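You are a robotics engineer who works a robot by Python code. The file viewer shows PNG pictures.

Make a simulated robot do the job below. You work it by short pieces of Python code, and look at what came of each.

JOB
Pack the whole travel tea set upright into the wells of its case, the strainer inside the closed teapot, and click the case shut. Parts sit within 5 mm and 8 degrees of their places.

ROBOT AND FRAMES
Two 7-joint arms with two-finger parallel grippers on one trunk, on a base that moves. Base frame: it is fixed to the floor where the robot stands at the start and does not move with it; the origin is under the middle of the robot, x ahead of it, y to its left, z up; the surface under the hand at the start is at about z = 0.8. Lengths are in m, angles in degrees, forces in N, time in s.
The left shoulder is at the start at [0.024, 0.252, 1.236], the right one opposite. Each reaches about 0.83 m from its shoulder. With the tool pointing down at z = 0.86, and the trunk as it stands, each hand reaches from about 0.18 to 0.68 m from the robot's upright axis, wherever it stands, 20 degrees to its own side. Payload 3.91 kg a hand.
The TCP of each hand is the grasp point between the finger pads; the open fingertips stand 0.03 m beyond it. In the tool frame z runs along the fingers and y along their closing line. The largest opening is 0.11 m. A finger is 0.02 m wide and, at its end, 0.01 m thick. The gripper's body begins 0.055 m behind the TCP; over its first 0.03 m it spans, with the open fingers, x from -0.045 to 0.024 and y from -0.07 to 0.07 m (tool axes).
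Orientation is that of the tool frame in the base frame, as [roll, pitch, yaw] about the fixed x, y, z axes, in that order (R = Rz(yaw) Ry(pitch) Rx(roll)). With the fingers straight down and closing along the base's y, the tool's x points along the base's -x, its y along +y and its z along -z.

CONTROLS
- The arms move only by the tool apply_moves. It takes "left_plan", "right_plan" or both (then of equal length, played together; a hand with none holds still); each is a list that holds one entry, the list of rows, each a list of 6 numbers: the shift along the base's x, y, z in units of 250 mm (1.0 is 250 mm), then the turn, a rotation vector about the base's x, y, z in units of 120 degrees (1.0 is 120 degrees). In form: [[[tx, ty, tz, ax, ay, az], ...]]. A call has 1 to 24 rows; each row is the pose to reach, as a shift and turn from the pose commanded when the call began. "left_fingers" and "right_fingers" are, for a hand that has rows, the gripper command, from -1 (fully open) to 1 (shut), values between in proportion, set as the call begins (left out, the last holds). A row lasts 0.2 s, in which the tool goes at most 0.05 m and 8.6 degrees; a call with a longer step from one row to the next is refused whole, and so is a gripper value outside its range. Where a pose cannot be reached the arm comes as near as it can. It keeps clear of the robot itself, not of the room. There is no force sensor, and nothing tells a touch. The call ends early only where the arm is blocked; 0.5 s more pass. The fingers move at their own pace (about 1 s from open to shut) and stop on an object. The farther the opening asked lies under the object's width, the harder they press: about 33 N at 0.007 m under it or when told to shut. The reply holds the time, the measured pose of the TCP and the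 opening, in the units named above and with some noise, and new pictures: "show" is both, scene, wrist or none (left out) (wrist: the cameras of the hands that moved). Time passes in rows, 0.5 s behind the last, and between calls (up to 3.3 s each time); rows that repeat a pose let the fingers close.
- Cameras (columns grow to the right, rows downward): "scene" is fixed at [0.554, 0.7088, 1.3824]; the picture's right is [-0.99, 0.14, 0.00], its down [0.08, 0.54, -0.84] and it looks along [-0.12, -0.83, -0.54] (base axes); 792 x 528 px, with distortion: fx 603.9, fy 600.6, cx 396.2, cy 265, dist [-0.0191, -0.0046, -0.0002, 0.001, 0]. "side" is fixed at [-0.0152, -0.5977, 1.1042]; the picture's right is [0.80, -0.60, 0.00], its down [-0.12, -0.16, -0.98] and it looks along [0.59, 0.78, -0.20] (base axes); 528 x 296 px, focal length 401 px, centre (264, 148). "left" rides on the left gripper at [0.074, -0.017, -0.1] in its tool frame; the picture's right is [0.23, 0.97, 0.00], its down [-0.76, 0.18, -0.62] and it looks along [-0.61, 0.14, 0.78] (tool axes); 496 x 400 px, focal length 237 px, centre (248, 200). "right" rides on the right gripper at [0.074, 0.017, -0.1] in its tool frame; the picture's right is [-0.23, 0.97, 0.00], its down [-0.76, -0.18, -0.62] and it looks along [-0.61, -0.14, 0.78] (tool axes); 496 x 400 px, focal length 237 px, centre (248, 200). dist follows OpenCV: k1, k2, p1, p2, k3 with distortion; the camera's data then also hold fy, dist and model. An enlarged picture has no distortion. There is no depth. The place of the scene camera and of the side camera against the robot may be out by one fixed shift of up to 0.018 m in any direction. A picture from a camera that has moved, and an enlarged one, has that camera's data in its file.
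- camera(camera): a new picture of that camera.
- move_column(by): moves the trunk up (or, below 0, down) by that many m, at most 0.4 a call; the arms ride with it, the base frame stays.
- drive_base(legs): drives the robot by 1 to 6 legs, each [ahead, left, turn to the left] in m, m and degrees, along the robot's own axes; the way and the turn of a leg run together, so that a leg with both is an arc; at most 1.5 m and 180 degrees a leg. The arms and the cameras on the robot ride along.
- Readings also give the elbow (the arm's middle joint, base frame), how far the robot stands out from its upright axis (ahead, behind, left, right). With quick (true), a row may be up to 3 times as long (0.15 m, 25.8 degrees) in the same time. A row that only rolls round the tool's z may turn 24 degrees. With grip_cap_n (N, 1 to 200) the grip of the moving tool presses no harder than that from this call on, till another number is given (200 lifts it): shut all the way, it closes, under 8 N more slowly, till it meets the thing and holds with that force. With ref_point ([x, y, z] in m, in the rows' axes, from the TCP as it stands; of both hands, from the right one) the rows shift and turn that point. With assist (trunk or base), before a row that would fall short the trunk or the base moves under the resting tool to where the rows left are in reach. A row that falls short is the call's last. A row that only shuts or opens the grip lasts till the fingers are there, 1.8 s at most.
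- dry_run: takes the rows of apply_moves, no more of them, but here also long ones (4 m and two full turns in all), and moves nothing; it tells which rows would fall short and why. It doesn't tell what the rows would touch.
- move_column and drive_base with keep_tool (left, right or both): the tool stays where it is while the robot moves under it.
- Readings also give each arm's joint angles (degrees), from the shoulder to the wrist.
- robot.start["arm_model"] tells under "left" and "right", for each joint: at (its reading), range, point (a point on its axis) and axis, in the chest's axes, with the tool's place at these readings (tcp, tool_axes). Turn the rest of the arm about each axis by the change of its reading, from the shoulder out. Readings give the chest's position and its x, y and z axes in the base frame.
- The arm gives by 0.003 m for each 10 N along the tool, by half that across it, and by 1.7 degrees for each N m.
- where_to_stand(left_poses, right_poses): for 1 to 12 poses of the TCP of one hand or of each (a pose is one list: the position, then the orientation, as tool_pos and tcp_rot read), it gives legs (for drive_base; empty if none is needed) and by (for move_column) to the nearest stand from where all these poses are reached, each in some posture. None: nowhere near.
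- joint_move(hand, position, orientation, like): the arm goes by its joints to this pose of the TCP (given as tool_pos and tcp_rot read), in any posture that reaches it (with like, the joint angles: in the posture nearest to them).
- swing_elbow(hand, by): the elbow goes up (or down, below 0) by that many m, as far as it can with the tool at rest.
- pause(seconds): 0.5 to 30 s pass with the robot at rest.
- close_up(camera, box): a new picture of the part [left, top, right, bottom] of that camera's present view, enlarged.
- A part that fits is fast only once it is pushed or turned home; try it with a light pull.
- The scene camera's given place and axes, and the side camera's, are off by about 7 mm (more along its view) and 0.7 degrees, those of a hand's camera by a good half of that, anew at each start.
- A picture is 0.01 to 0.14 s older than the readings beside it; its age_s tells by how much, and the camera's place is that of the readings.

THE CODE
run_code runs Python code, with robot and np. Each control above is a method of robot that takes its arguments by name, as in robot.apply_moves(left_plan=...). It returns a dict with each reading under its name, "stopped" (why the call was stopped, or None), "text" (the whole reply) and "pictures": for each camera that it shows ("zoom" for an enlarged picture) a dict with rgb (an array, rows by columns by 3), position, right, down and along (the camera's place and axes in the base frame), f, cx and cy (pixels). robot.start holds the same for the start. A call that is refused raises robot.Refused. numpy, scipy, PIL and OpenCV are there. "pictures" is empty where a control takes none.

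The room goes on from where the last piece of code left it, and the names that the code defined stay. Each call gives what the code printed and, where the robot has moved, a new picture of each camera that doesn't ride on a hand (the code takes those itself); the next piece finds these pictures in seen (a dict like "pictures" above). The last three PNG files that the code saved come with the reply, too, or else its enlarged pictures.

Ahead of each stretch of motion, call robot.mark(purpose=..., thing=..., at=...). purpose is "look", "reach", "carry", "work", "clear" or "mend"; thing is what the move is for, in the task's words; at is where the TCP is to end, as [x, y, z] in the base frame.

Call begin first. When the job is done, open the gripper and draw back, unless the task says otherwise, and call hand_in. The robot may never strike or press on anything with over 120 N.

Request:
begin()

```text
The code runs in /workdir/runs/start0.
t: 0.0
left_tool_pos: [0.4051, 0.1478, 1.1097]
left_tcp_rot: [-180.0, 0.1, 180.0]
left_width: 0.11
left_joint angles: [102.5, 38.1, -77.7, 113.8, -85.7, 101.1, -103.9]
left_elbow: [0.3037, 0.4308, 1.2378]
right_tool_pos: [0.3419, -0.1297, 1.1102]
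right_tcp_rot: [180.0, 0.0, 179.9]
right_width: 0.1099
right_joint angles: [93.4, 34.7, -66.8, 125.6, -86.4, 109.0, -90.1]
right_elbow: [0.3111, -0.4202, 1.1987]
trunk travel left (down, up): [-0.489, 0.025]
robot x, y, heading: [0.0004, 0.0008, -0.1]
stands out: [0.451, 0.28, 0.503, 0.492]
chest position: [0.0049, 0.0009, 1.2405]
chest axes: [[0.9735, 0.0, -0.2285], [0.0, 1.0, 0.0], [0.2285, 0.0, 0.9735]]
at 0 s; pictures: scene, side
```

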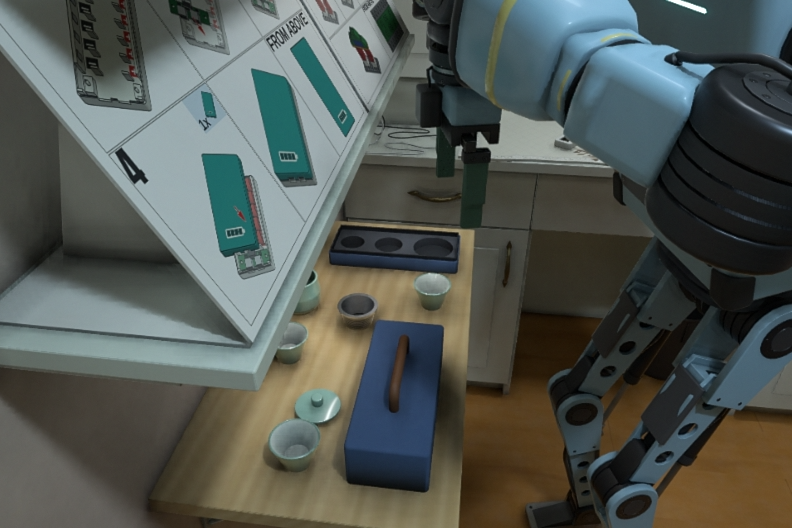

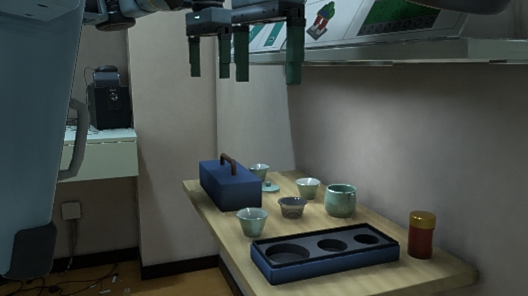

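```python
from PIL import Image
import cv2
print(robot.start.keys())
print(robot.start['arm_model'])
def save(p,n):
    Image.fromarray(p['rgb']).save(n)
P={}
for c in ['left','right']:
    r=robot.camera(camera=c); p=r['pictures'][c]; P[c]=p
    save(p,c+'0.png'); print({k:v for k,v in p.items() if k!='rgb'})
print({k:v for k,v in robot.start['pictures']['scene'].items() if k!='rgb'})
print({k:v for k,v in robot.start['pictures']['side'].items() if k!='rgb'})
```

```text
dict_keys(['stopped', 'text', 't', 'left_tool_pos', 'left_tcp_rot', 'left_width', 'left_joint angles', 'left_elbow', 'right_tool_pos', 'right_tcp_rot', 'right_width', 'right_joint angles', 'right_elbow', 'trunk travel left (down, up)', 'robot x, y, heading', 'stands out', 'chest position', 'chest axes', 'pictures', 'arm_model'])
{'left': {'at': [102.45, 38.09, -77.69, 113.82, -85.7, 101.06, -103.87], 'range': [[-66.0, 170.0], [-23.0, 147.0], [-147.0, 147.0], [2.0, 144.0], [-164.0, 164.0], [-115.0, 115.0], [-172.0, 172.0]], 'point': [[0.02, 0.182, 0.0], [0.02, 0.252, 0.0], [0.0967, 0.3136, 0.0169], [0.292, 0.4342, 0.0666], [0.338, 0.3482, 0.0991], [0.3768, 0.1492, 0.1494], [0.3894, 0.1492, 0.0958]], 'axis': [[0.0, -1.0, 0.0], [-0.2156, 0.0, 0.9765], [-0.7685, -0.6169, -0.1697], [0.3391, -0.1678, -0.9256], [-0.1859, 0.9526, -0.2408], [0.945, 0.2404, 0.2216], [-0.2284, 0.0002, 0.9736]], 'slides': [False, False, False, False, False, False, False], 'tcp': [0.4202, 0.1492, -0.0356], 'tool_axes': [[-0.9736, -0.0007, -0.2284], [-0.0006, 1.0, -0.0004], [0.2284, -0.0002, -0.9736]]}, 'right': {'at': [93.39, 34.72, -66.76, 125.61, -86.35, 109.0, -90.12], 'range': [[-66.0, 170.0], [-23.0, 147.0], [-147.0, 147.0], [2.0, 144.0], [-164.0, 164.0], [-115.0, 115.0], [-172.0, 172.0]], 'point': [[0.02, -0.182, 0.0], [0.02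, -0.252, 0.0], [0.1019, -0.3089, 0.0049], [0.308, -0.4189, 0.0289], [0.3297, -0.3266, 0.0687], [0.3146, -0.1291, 0.1349], [0.3272, -0.1291, 0.0814]], 'axis': [[0.0, -1.0, 0.0], [0.0592, 0.0, -0.9982], [0.8205, -0.5696, 0.0487], [-0.2787, -0.3243, 0.904], [-0.072, 0.9457, 0.317], [-0.9735, 0.0026, -0.2289], [0.2289, -0.0005, -0.9735]], 'slides': [False, False, False, False, False, False, False], 'tcp': [0.3581, -0.1292, -0.05], 'tool_axes': [[-0.9735, 0.0005, -0.2289], [0.0006, 1.0, -0.0004], [0.2289, -0.0005, -0.9735]]}}
{'position': array([0.332 , 0.1333, 1.211 ]), 'right': array([-2.270e-01,  9.739e-01,  6.000e-04]), 'down': array([0.7622, 0.1773, 0.6226]), 'along': array([ 0.6063,  0.1418, -0.7826]), 'f': 237.1, 'cx': 248.0, 'cy': 200.0, 'age_s': 0.02}
{'position': array([ 0.2677, -0.112 ,  1.2097]), 'right': array([ 0.2272,  0.9738, -0.0015]), 'down': array([ 0.7611, -0.1765,  0.6242]), 'along': array([ 0.6076, -0.143 , -0.7813]), 'f': 237.1, 'cx': 248.0, 'cy': 200.0, 'age_s': 0.042}
{'position': array([0.554 , 0.7088, 1.3824]), 'right': array([-0.9902,  0.1399,  0.    ]), 'down': array([ 0.0762,  0.5393, -0.8387]), 'along': array([-0.1173, -0.8304, -0.5446]), 'f': 603.9, 'cx': 396.2, 'cy': 265.0, 'fy': 600.6, 'dist': array([-0.0191, -0.0046, -0.0002,  0.001 ,  0.    ]), 'model': 'radial', 'age_s': 0.029}
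{'position': array([-0.0152, -0.5977,  1.1042]), 'right': array([ 0.7979, -0.6028,  0.    ]), 'down': array([-0.1219, -0.1614, -0.9793]), 'along': array([ 0.5903,  0.7814, -0.2023]), 'f': 401.4, 'cx': 264.0, 'cy': 148.0, 'age_s': 0.039}
at 0 s; pictures: left0.png, right0.png
```

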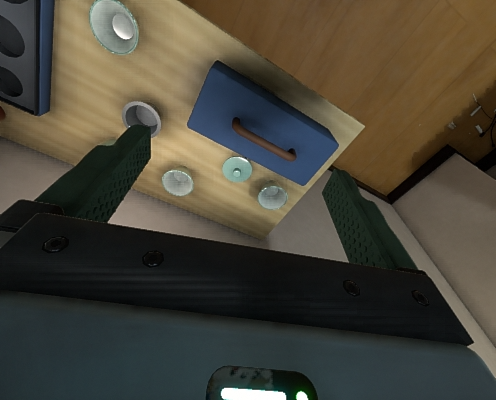

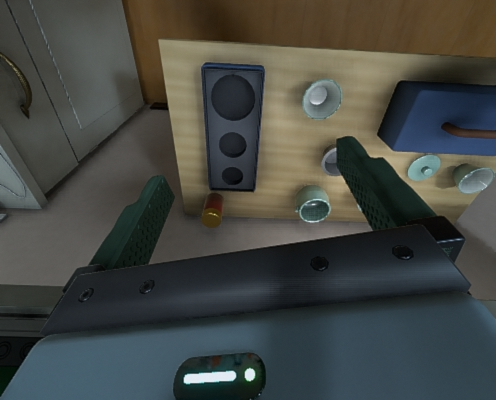

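```python
def cu(c,box,n=None):
    r=robot.close_up(camera=c,box=box); p=r['pictures']['zoom']
    if n: save(p,n)
    return p
Z={}
Z['s1']=cu('scene',[260,205,480,380],'s1.png')
Z['s2']=cu('scene',[240,330,480,510],'s2.png')
Z['d1']=cu('side',[220,165,450,296],'d1.png')
for k,p in Z.items(): print(k,p['rgb'].shape,{k:v for k,v in p.items() if k!='rgb'})
```

```text
s1 (524, 792, 3) {'position': array([0.554 , 0.7088, 1.3824]), 'right': array([-0.9902,  0.1399,  0.    ]), 'down': array([ 0.0762,  0.5393, -0.8387]), 'along': array([-0.1173, -0.8304, -0.5446]), 'f': 1793.8, 'cx': 474.1, 'cy': 179.4, 'age_s': 0.029}
s2 (524, 792, 3) {'position': array([0.554 , 0.7088, 1.3824]), 'right': array([-0.9902,  0.1399,  0.    ]), 'down': array([ 0.0762,  0.5393, -0.8387]), 'along': array([-0.1173, -0.8304, -0.5446]), 'f': 1734.9, 'cx': 501.0, 'cy': -188.0, 'age_s': 0.029}
d1 (296, 528, 3) {'position': array([-0.0152, -0.5977,  1.1042]), 'right': array([ 0.7979, -0.6028,  0.    ]), 'down': array([-0.1219, -0.1614, -0.9793]), 'along': array([ 0.5903,  0.7814, -0.2023]), 'f': 907.1, 'cx': 103.6, 'cy': -38.4, 'age_s': 0.039}
at 0 s; pictures: s1.png, s2.png, d1.png
```

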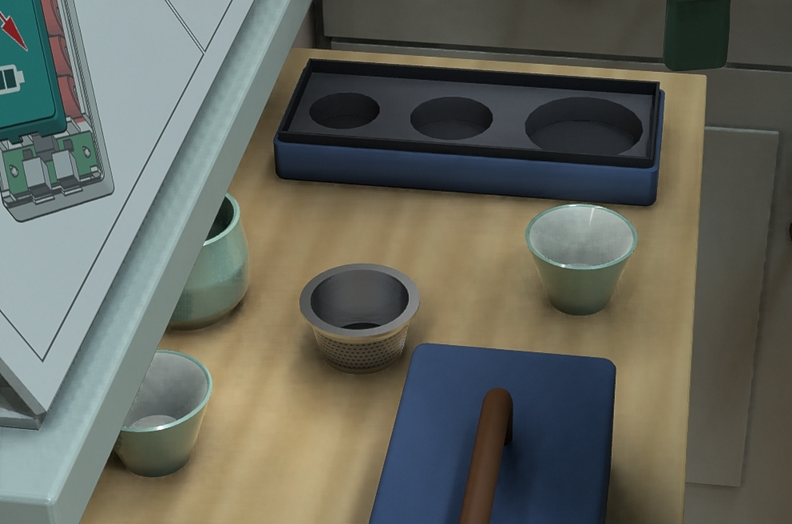

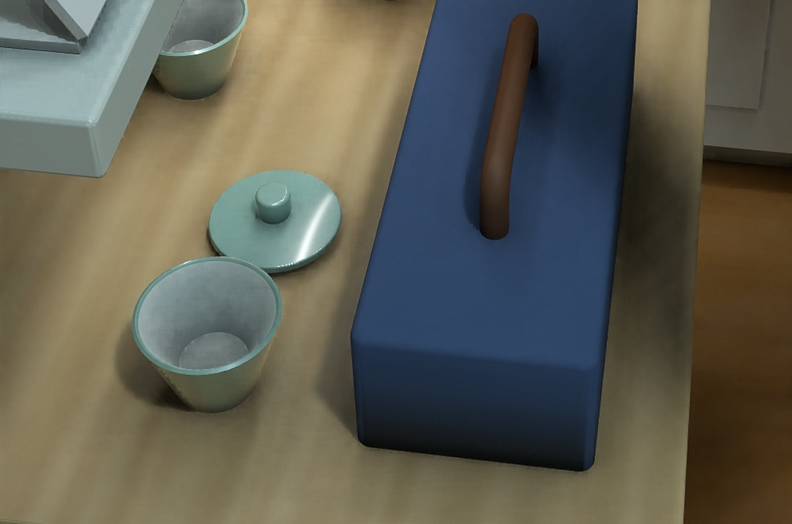

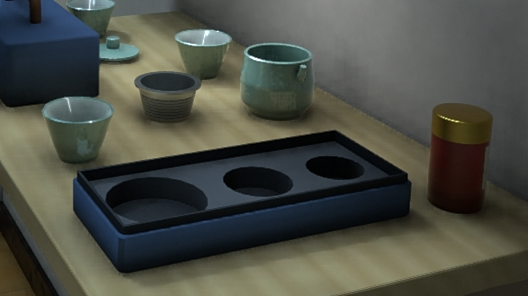

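```python
Z['r1']=cu('right',[170,50,370,235],'r1.png')
Z['l1']=cu('left',[150,50,350,220],'l1.png')
Z['d2']=cu('side',[185,140,335,240],'d2.png')
```

```text
at 0 s; pictures: r1.png, l1.png, d2.png
```

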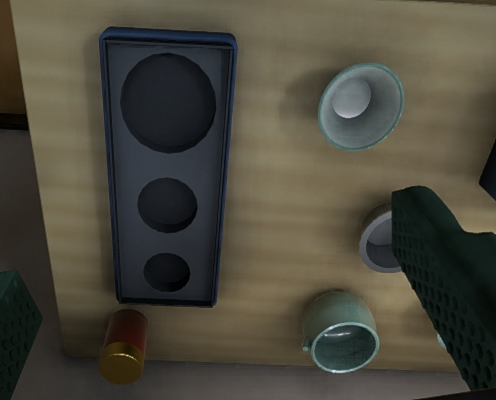

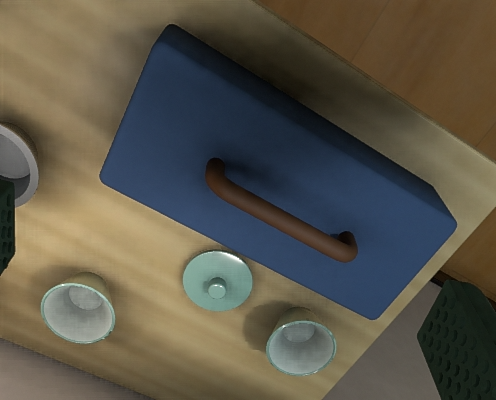

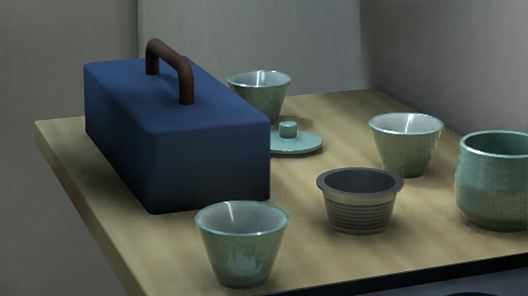

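```python
import pickle
from scipy.spatial.transform import Rotation as Rot
from scipy.optimize import least_squares
def axes(p):
    M=np.array([p['right'],p['down'],p['along']],float)
    u,s,vt=np.linalg.svd(M); return u@vt
def ray(p,u,v):
    fy=p.get('fy',p['f'])
    x=(u-p['cx'])/p['f']; y=(v-p['cy'])/fy
    if 'dist' in p:
        K=np.array([[p['f'],0,p['cx']],[0,fy,p['cy']],[0,0,1]])
        x,y=cv2.undistortPoints(np.array([[[u,v]]],float),K,np.array(p['dist']))[0,0]
    d=axes(p).T@np.array([x,y,1.]); return np.array(p['position']),d/np.linalg.norm(d)
def onz(p,u,v,z):
    o,d=ray(p,u,v); return o+d*(z-o[2])/d[2]
def proj(p,X):
    X=np.atleast_2d(X); c=(X-p['position'])@axes(p).T
    fy=p.get('fy',p['f']); x=c[:,0]/c[:,2]; y=c[:,1]/c[:,2]
    if 'dist' in p:
        k1,k2,p1,p2,k3=p['dist']; r2=x*x+y*y; g=1+k1*r2+k2*r2*r2
        x,y=x*g+2*p1*x*y+p2*(r2+2*x*x), y*g+p1*(r2+2*y*y)+2*p2*x*y
    return np.c_[p['cx']+p['f']*x,p['cy']+fy*y]
def tri(*obs):
    A=np.zeros((3,3));b=np.zeros(3);R=[]
    for p,u,v in obs:
        o,d=ray(p,u,v);M=np.eye(3)-np.outer(d,d);A+=M;b+=M@o;R.append((o,M))
    X=np.linalg.solve(A,b); return X.round(4),[round(np.linalg.norm(M@(X-o))*1000,1) for o,M in R]
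S0=robot.start['pictures']['scene'];D0=robot.start['pictures']['side']
print('cupA rim',tri((Z['s1'],581,236),(Z['d1'],77,111),(Z['r1'],361,106)))
print('cupB rim',tri((Z['d1'],202,38),(Z['l1'],78,312),(Z['d2'],406,123)))
print('cupC rim',tri((Z['s2'],208,315),(Z['l1'],301,347),(Z['d2'],259,77)))
print('strainer rim',tri((Z['s1'],360,299),(Z['d2'],360,181)))
print('pot rim',tri((Z['d1'],277,53),(Z['r1'],345,347)))
print('knob',tri((Z['s2'],273,194),(Z['l1'],217,290),(Z['d2'],288,124)))
print('caddy top',tri((Z['d1'],462,112),(Z['r1'],122,367)))
print('w1',tri((Z['s1'],584,126),(Z['d1'],157,198),(Z['r1'],168,102)))
print('w2',tri((Z['s1'],452,118),(Z['d1'],258,181),(Z['r1'],167,205)))
print('w3',tri((Z['s1'],344,110),(Z['d1'],335,167),(Z['r1'],167,272)))
Z['pot_d']=cu('side',[310,172,372,226],'a.png')
Z['pot_r']=cu('right',[280,175,350,235],'b.png')
Z['case_s']=cu('scene',[322,215,468,280],'c.png')
```

```text
cupA rim (array([ 0.3888, -0.0345,  0.8461]), [np.float64(8.2), np.float64(8.8), np.float64(5.0)])
cupB rim (array([0.6107, 0.0612, 0.8373]), [np.float64(0.6), np.float64(0.1), np.float64(0.6)])
cupC rim (array([0.6   , 0.2404, 0.8449]), [np.float64(6.4), np.float64(4.8), np.float64(4.4)])
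strainer rim (array([ 0.5047, -0.0146,  0.8364]), [np.float64(6.4), np.float64(6.4)])
pot rim (array([ 0.5998, -0.0525,  0.8523]), [np.float64(1.8), np.float64(1.8)])
knob (array([0.5733, 0.1619, 0.8254]), [np.float64(8.2), np.float64(5.8), np.float64(5.7)])
caddy top (array([ 0.5691, -0.2572,  0.8639]), [np.float64(0.4), np.float64(0.4)])
w1 (array([ 0.3616, -0.1643,  0.83  ]), [np.float64(9.9), np.float64(8.5), np.float64(6.2)])
w2 (array([ 0.4373, -0.1856,  0.8291]), [np.float64(9.7), np.float64(8.6), np.float64(5.8)])
w3 (array([ 0.4995, -0.2029,  0.829 ]), [np.float64(10.2), np.float64(8.4), np.float64(5.9)])
at 0 s; pictures: a.png, b.png, c.png
```

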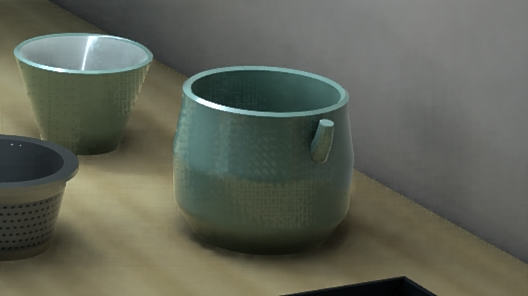

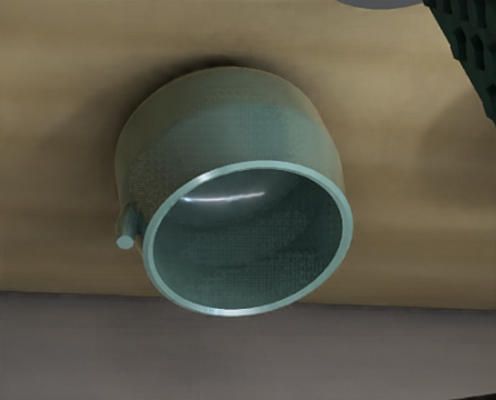

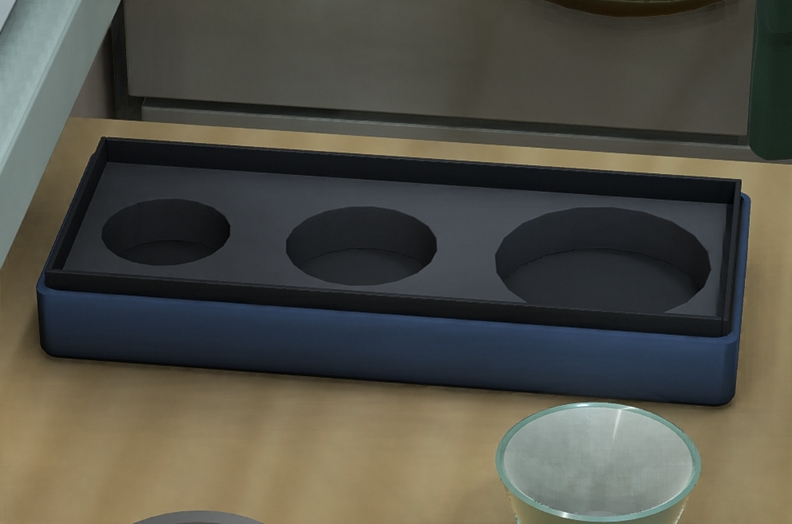

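```python
Z['sh_d']=cu('side',[230,0,528,120],'a.png')
Z['sh_s']=cu('scene',[180,300,330,410],'b.png')
Z['sh_s2']=cu('scene',[340,0,490,110],'c.png')
```

```text
at 0 s; pictures: a.png, b.png, c.png
```

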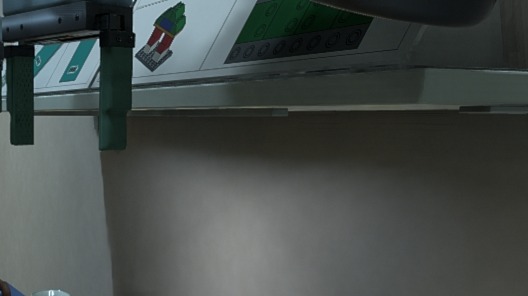

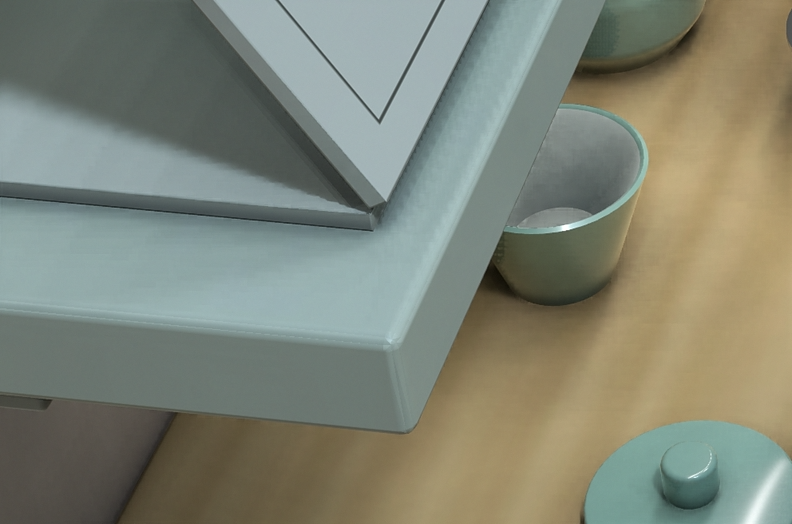

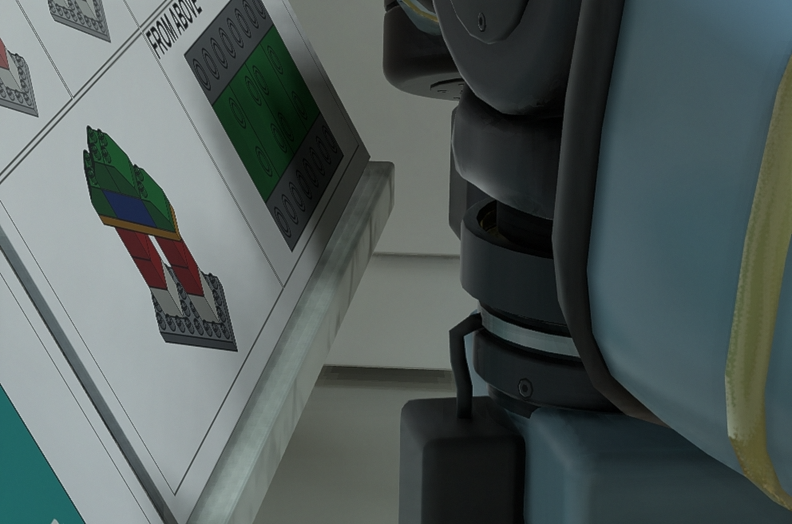

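```python
print(tri((Z['sh_s2'],393,163),(Z['sh_d'],425,68)))
print(tri((Z['sh_s2'],392,207),(Z['sh_d'],420,106)))
for z in [1.11,1.12,1.13,1.14,1.15,1.16]:
    print(z,onz(Z['sh_s'],392,345,z).round(3),onz(Z['sh_s'],412,432,z).round(3),onz(Z['sh_s2'],393,163,z).round(3))
print('table',tri((S0,474,228),(D0,262,296)))
for uv in [(474,228),(333,221),(150,497),(461,527)]: print(onz(S0,*uv,0.8).round(3))
for uv in [(159,40),(185,214)]: print(onz(P['right'],*uv,0.8).round(3))
for uv in [(364,126),(262,240)]: print(onz(P['left'],*uv,0.8).round(3))
```

```text
(array([ 0.3625, -0.4107,  1.1352]), [np.float64(7.4), np.float64(7.4)])
(array([ 0.3618, -0.4112,  1.1175]), [np.float64(8.9), np.float64(8.9)])
1.11 [0.605 0.409 1.11 ] [0.601 0.426 1.11 ] [ 0.337 -0.564  1.11 ]
1.12 [0.603 0.42  1.12 ] [0.6   0.436 1.12 ] [ 0.345 -0.517  1.12 ]
1.13 [0.601 0.431 1.13 ] [0.598 0.447 1.13 ] [ 0.353 -0.47   1.13 ]
1.14 [0.599 0.442 1.14 ] [0.596 0.457 1.14 ] [ 0.361 -0.424  1.14 ]
1.15 [0.598 0.453 1.15 ] [0.594 0.467 1.15 ] [ 0.369 -0.377  1.15 ]
1.16 [0.596 0.464 1.16 ] [0.593 0.478 1.16 ] [ 0.377 -0.33   1.16 ]
table (array([ 0.2646, -0.2387,  0.8248]), [np.float64(9.9), np.float64(9.9)])
[ 0.259 -0.29   0.8  ]
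[ 0.531 -0.357  0.8  ]
[0.768 0.256 0.8  ]
[0.432 0.339 0.8  ]
[ 0.271 -0.245  0.8  ]
[ 0.594 -0.339  0.8  ]
[0.44 0.37 0.8 ]
[0.77  0.272 0.8  ]
at 0 s; pictures: none, as the robot has not moved
```

```python
Z['w_s']=cu('scene',[390,0,750,240],'a.png')
Z['w_d']=cu('side',[160,0,330,95],'b.png')
r=robot.dry_run(right_plan=[[[0,0,-0.4,0,-0.25,0]]]); print(r['text']); print(r.keys())
```

```text
every row is in reach
dict_keys(['stopped', 'text', 'every row is in reach', 'pictures'])
at 0 s; pictures: scene, side, a.png, b.png
```

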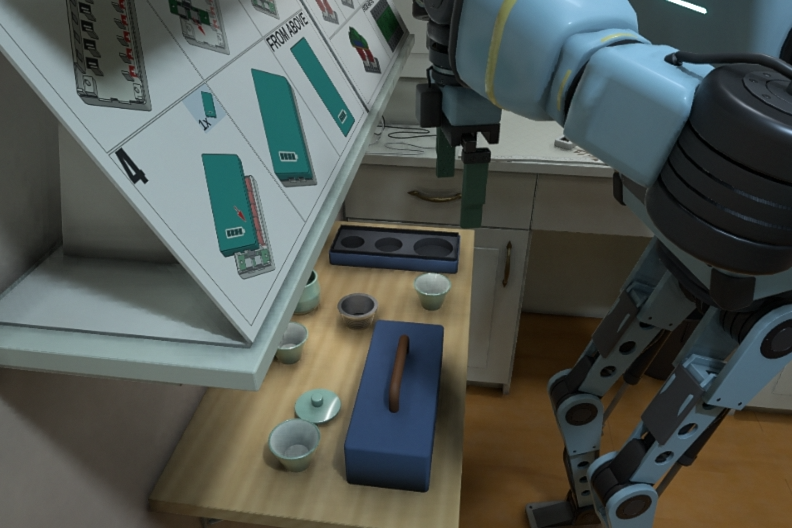

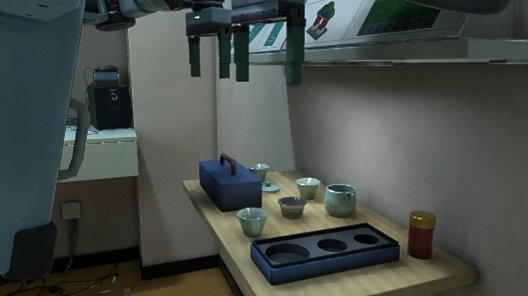

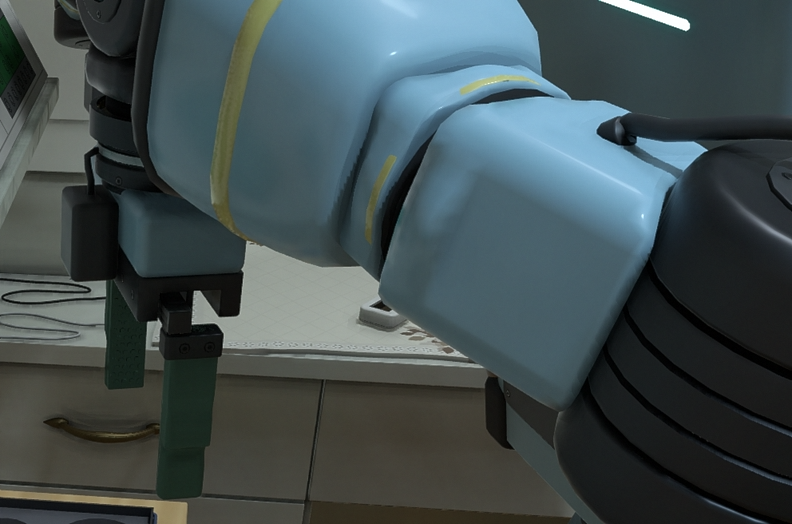

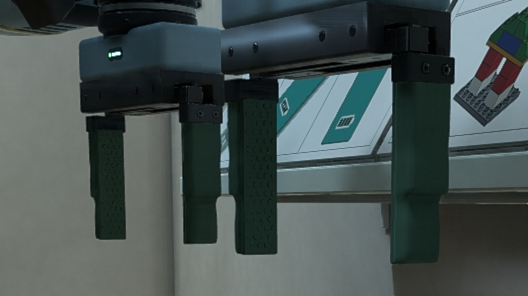

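```python
SZ={'scene':(792,528),'side':(528,296),'left':(496,400),'right':(496,400)}
FULL={'scene':S0,'side':D0,'left':P['left'],'right':P['right']}
def zoom_at(c,X,half,full=None):
    full=full or FULL[c]
    uv=proj(full,np.array(X))[0]; d=(np.array(X)-full['position'])@axes(full)[2]
    W,H=SZ[c]; h=max(half*full['f']/d,H/12); w=h*W/H
    w=min(w,W/2);h=min(h,H/2)
    u=np.clip(uv[0],w,W-w);v=np.clip(uv[1],h,H-h)
    p=cu(c,[int(round(u-w)),int(round(v-h)),int(round(u+w)),int(round(v+h))]); p['cam']=c; return p
def montage(ims,n,cols=3,size=None):
    w=max(i.shape[1] for i in ims);h=max(i.shape[0] for i in ims)
    rows=(len(ims)+cols-1)//cols; M=np.zeros((rows*h,cols*w,3),np.uint8)
    for k,i in enumerate(ims): M[k//cols*h:k//cols*h+i.shape[0],k%cols*w:k%cols*w+i.shape[1]]=i
    Image.fromarray(M).save(n)
OB={'cupA':[0.389,-0.035,0.83],'cupB':[0.611,0.061,0.825],'cupC':[0.60,0.24,0.83],'str':[0.505,-0.015,0.82],'pot':[0.6,-0.052,0.83],'plid':[0.573,0.162,0.81],'cad':[0.569,-0.257,0.835],'w1':[0.362,-0.164,0.83],'w2':[0.437,-0.186,0.83],'w3':[0.4995,-0.203,0.83]}
vis={'scene':['cupA','cupB','cupC','str','pot','plid','w1','w2','w3'],'side':['cupA','cupB','cupC','str','pot','plid','cad','w1','w2','w3'],'left':['cupA','cupB','cupC','str','plid'],'right':['cupA','cupC','str','pot','plid','cad','w1','w2','w3']}
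ZZ={}
for c in vis:
    for o in vis[c]: ZZ[c,o]=zoom_at(c,OB[o],0.055)
montage([ZZ['scene',o]['rgb'] for o in ['cupA','str','plid','cupC']],'a.png',2)
montage([ZZ['side',o]['rgb'] for o in ['cupA','cupB','cupC','str','plid','cad','w1','w2','w3']],'b.png',3)
montage([ZZ['left',o]['rgb'] for o in vis['left']]+[ZZ['right',o]['rgb'] for o in ['cupA','cupC','cad','w1','w2','w3','plid']],'c.png',4)
```

```text
at 0 s; pictures: a.png, b.png, c.png
```

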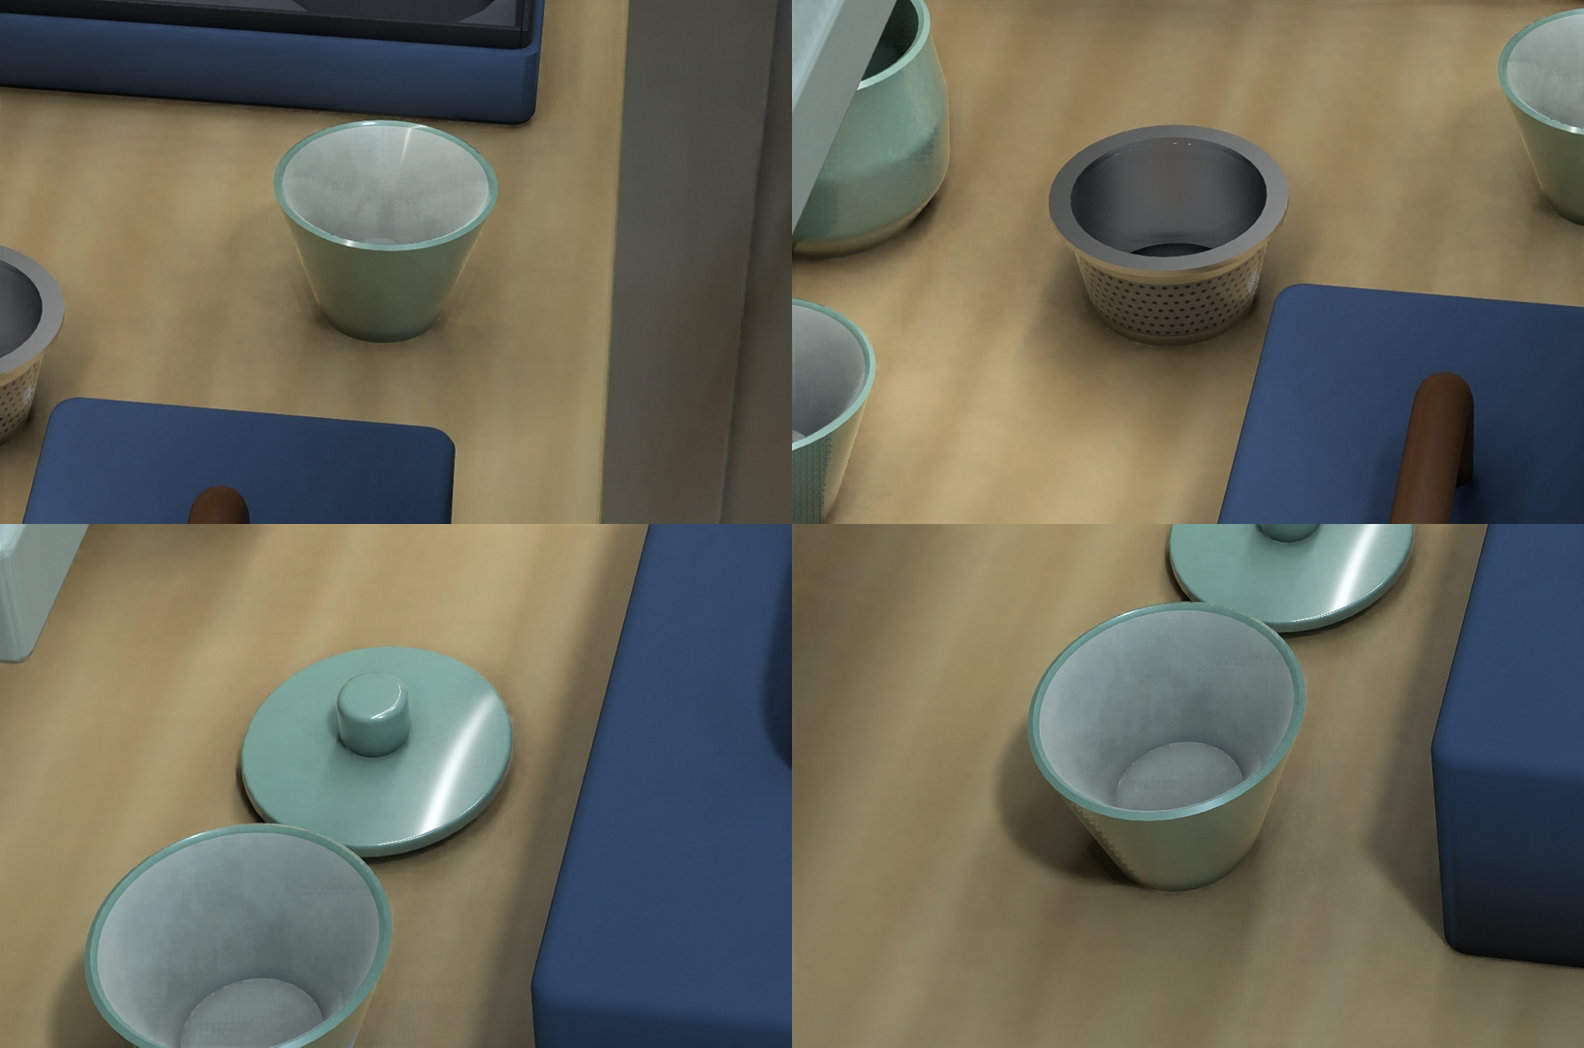

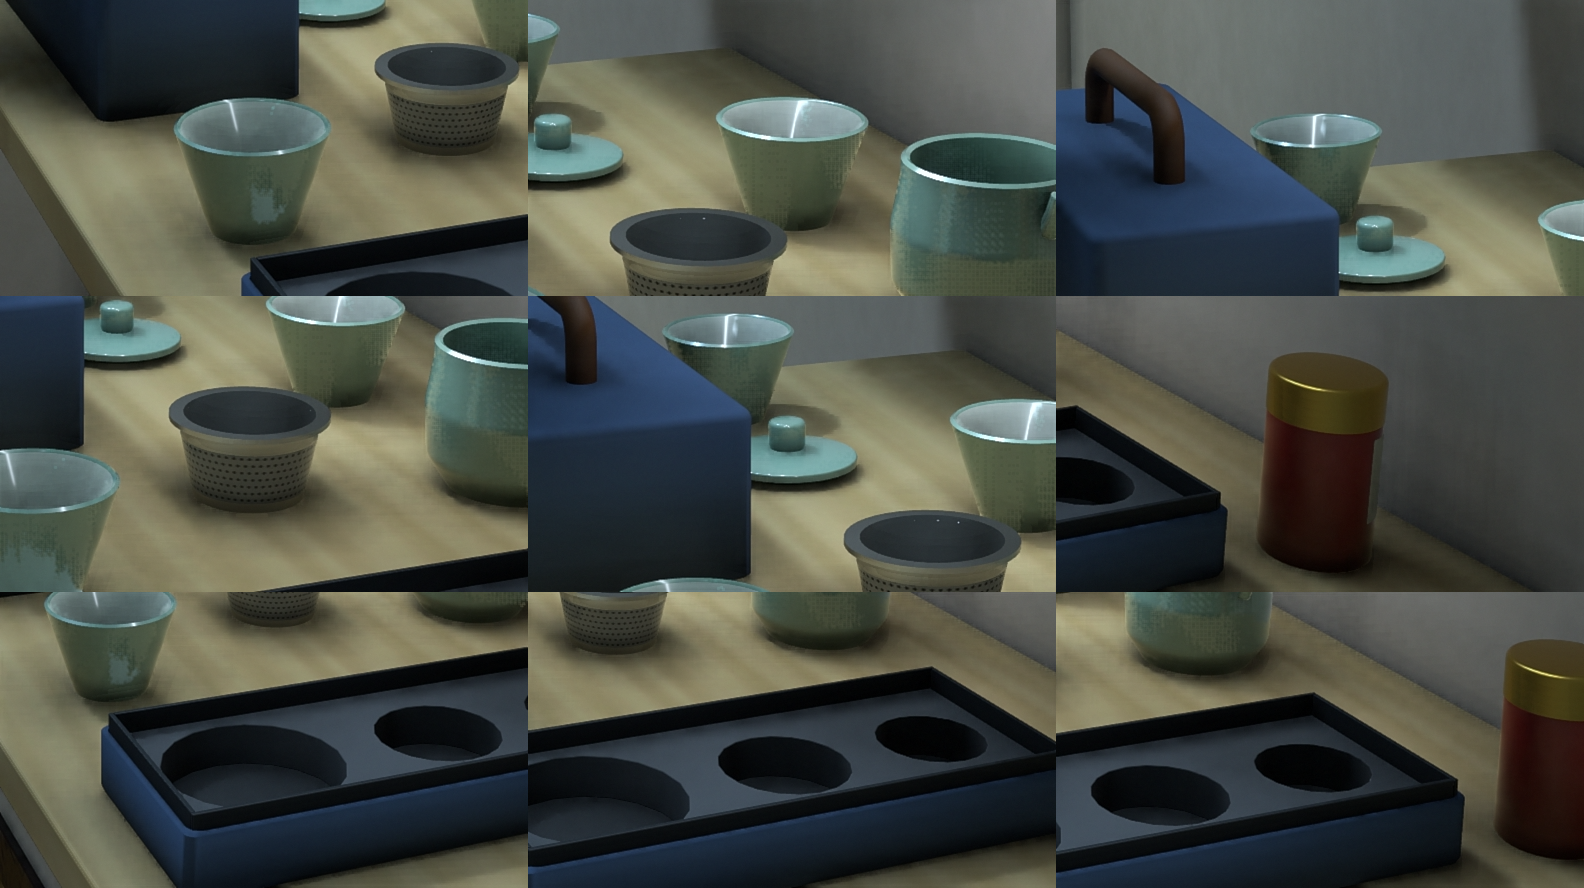

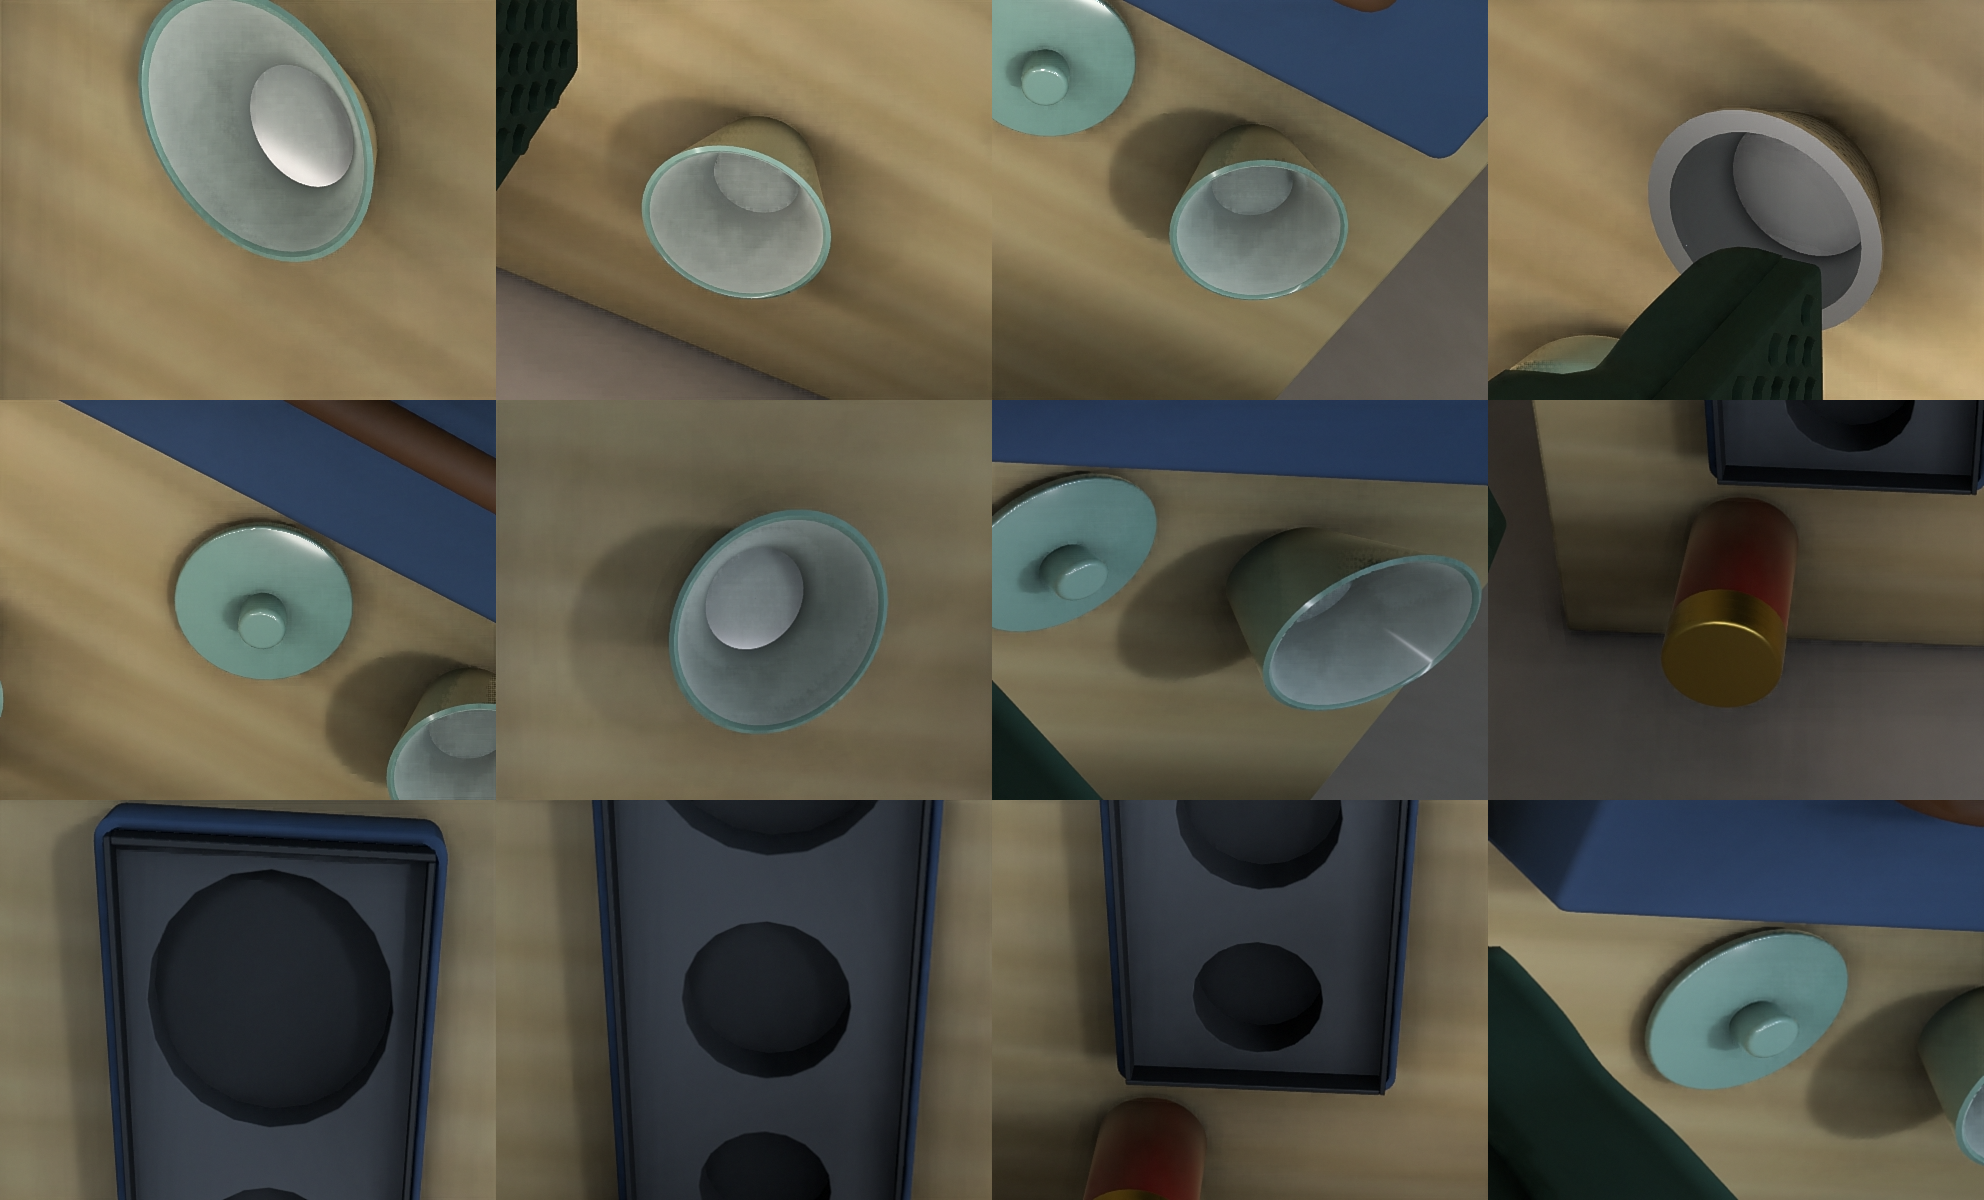

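```python
def Rrpy(r): return Rot.from_euler('xyz',r,degrees=True).as_matrix()
def toolpose(r,h): return np.array(r[h+'_tool_pos']),Rrpy(r[h+'_tcp_rot'])
def tipbox(w,s):
    return np.array([[x,s*(w/2+t),z] for z in (0.03,0.01) for x,t in [(-.01,0),(.01,0),(.01,.01),(-.01,.01)]])
def drawpts(p,X,img=None,col=(255,0,0),r=2):
    img=p['rgb'].copy() if img is None else img
    for u,v in proj(p,X):
        if abs(u)<5000 and abs(v)<5000: cv2.circle(img,(int(u*16),int(v*16)),r*16,col,-1,cv2.LINE_AA,4)
    return img
ims=[]
for c,h,s in [('scene','left',1),('scene','left',-1),('side','left',1),('side','left',-1),('side','right',1),('side','right',-1),('left','left',1),('left','left',-1),('right','right',1),('right','right',-1)]:
    t,R=toolpose(robot.start,h); X=t+tipbox(0.11,s)@R.T
    p=zoom_at(c,X.mean(0),0.028); ZZ[c,'f',h,s]=p; ims.append(drawpts(p,X))
montage(ims[:2],'a.png',2);montage(ims[2:6],'b.png',2);montage(ims[6:],'c.png',2)
```

```text
at 0 s; pictures: a.png, b.png, c.png
```

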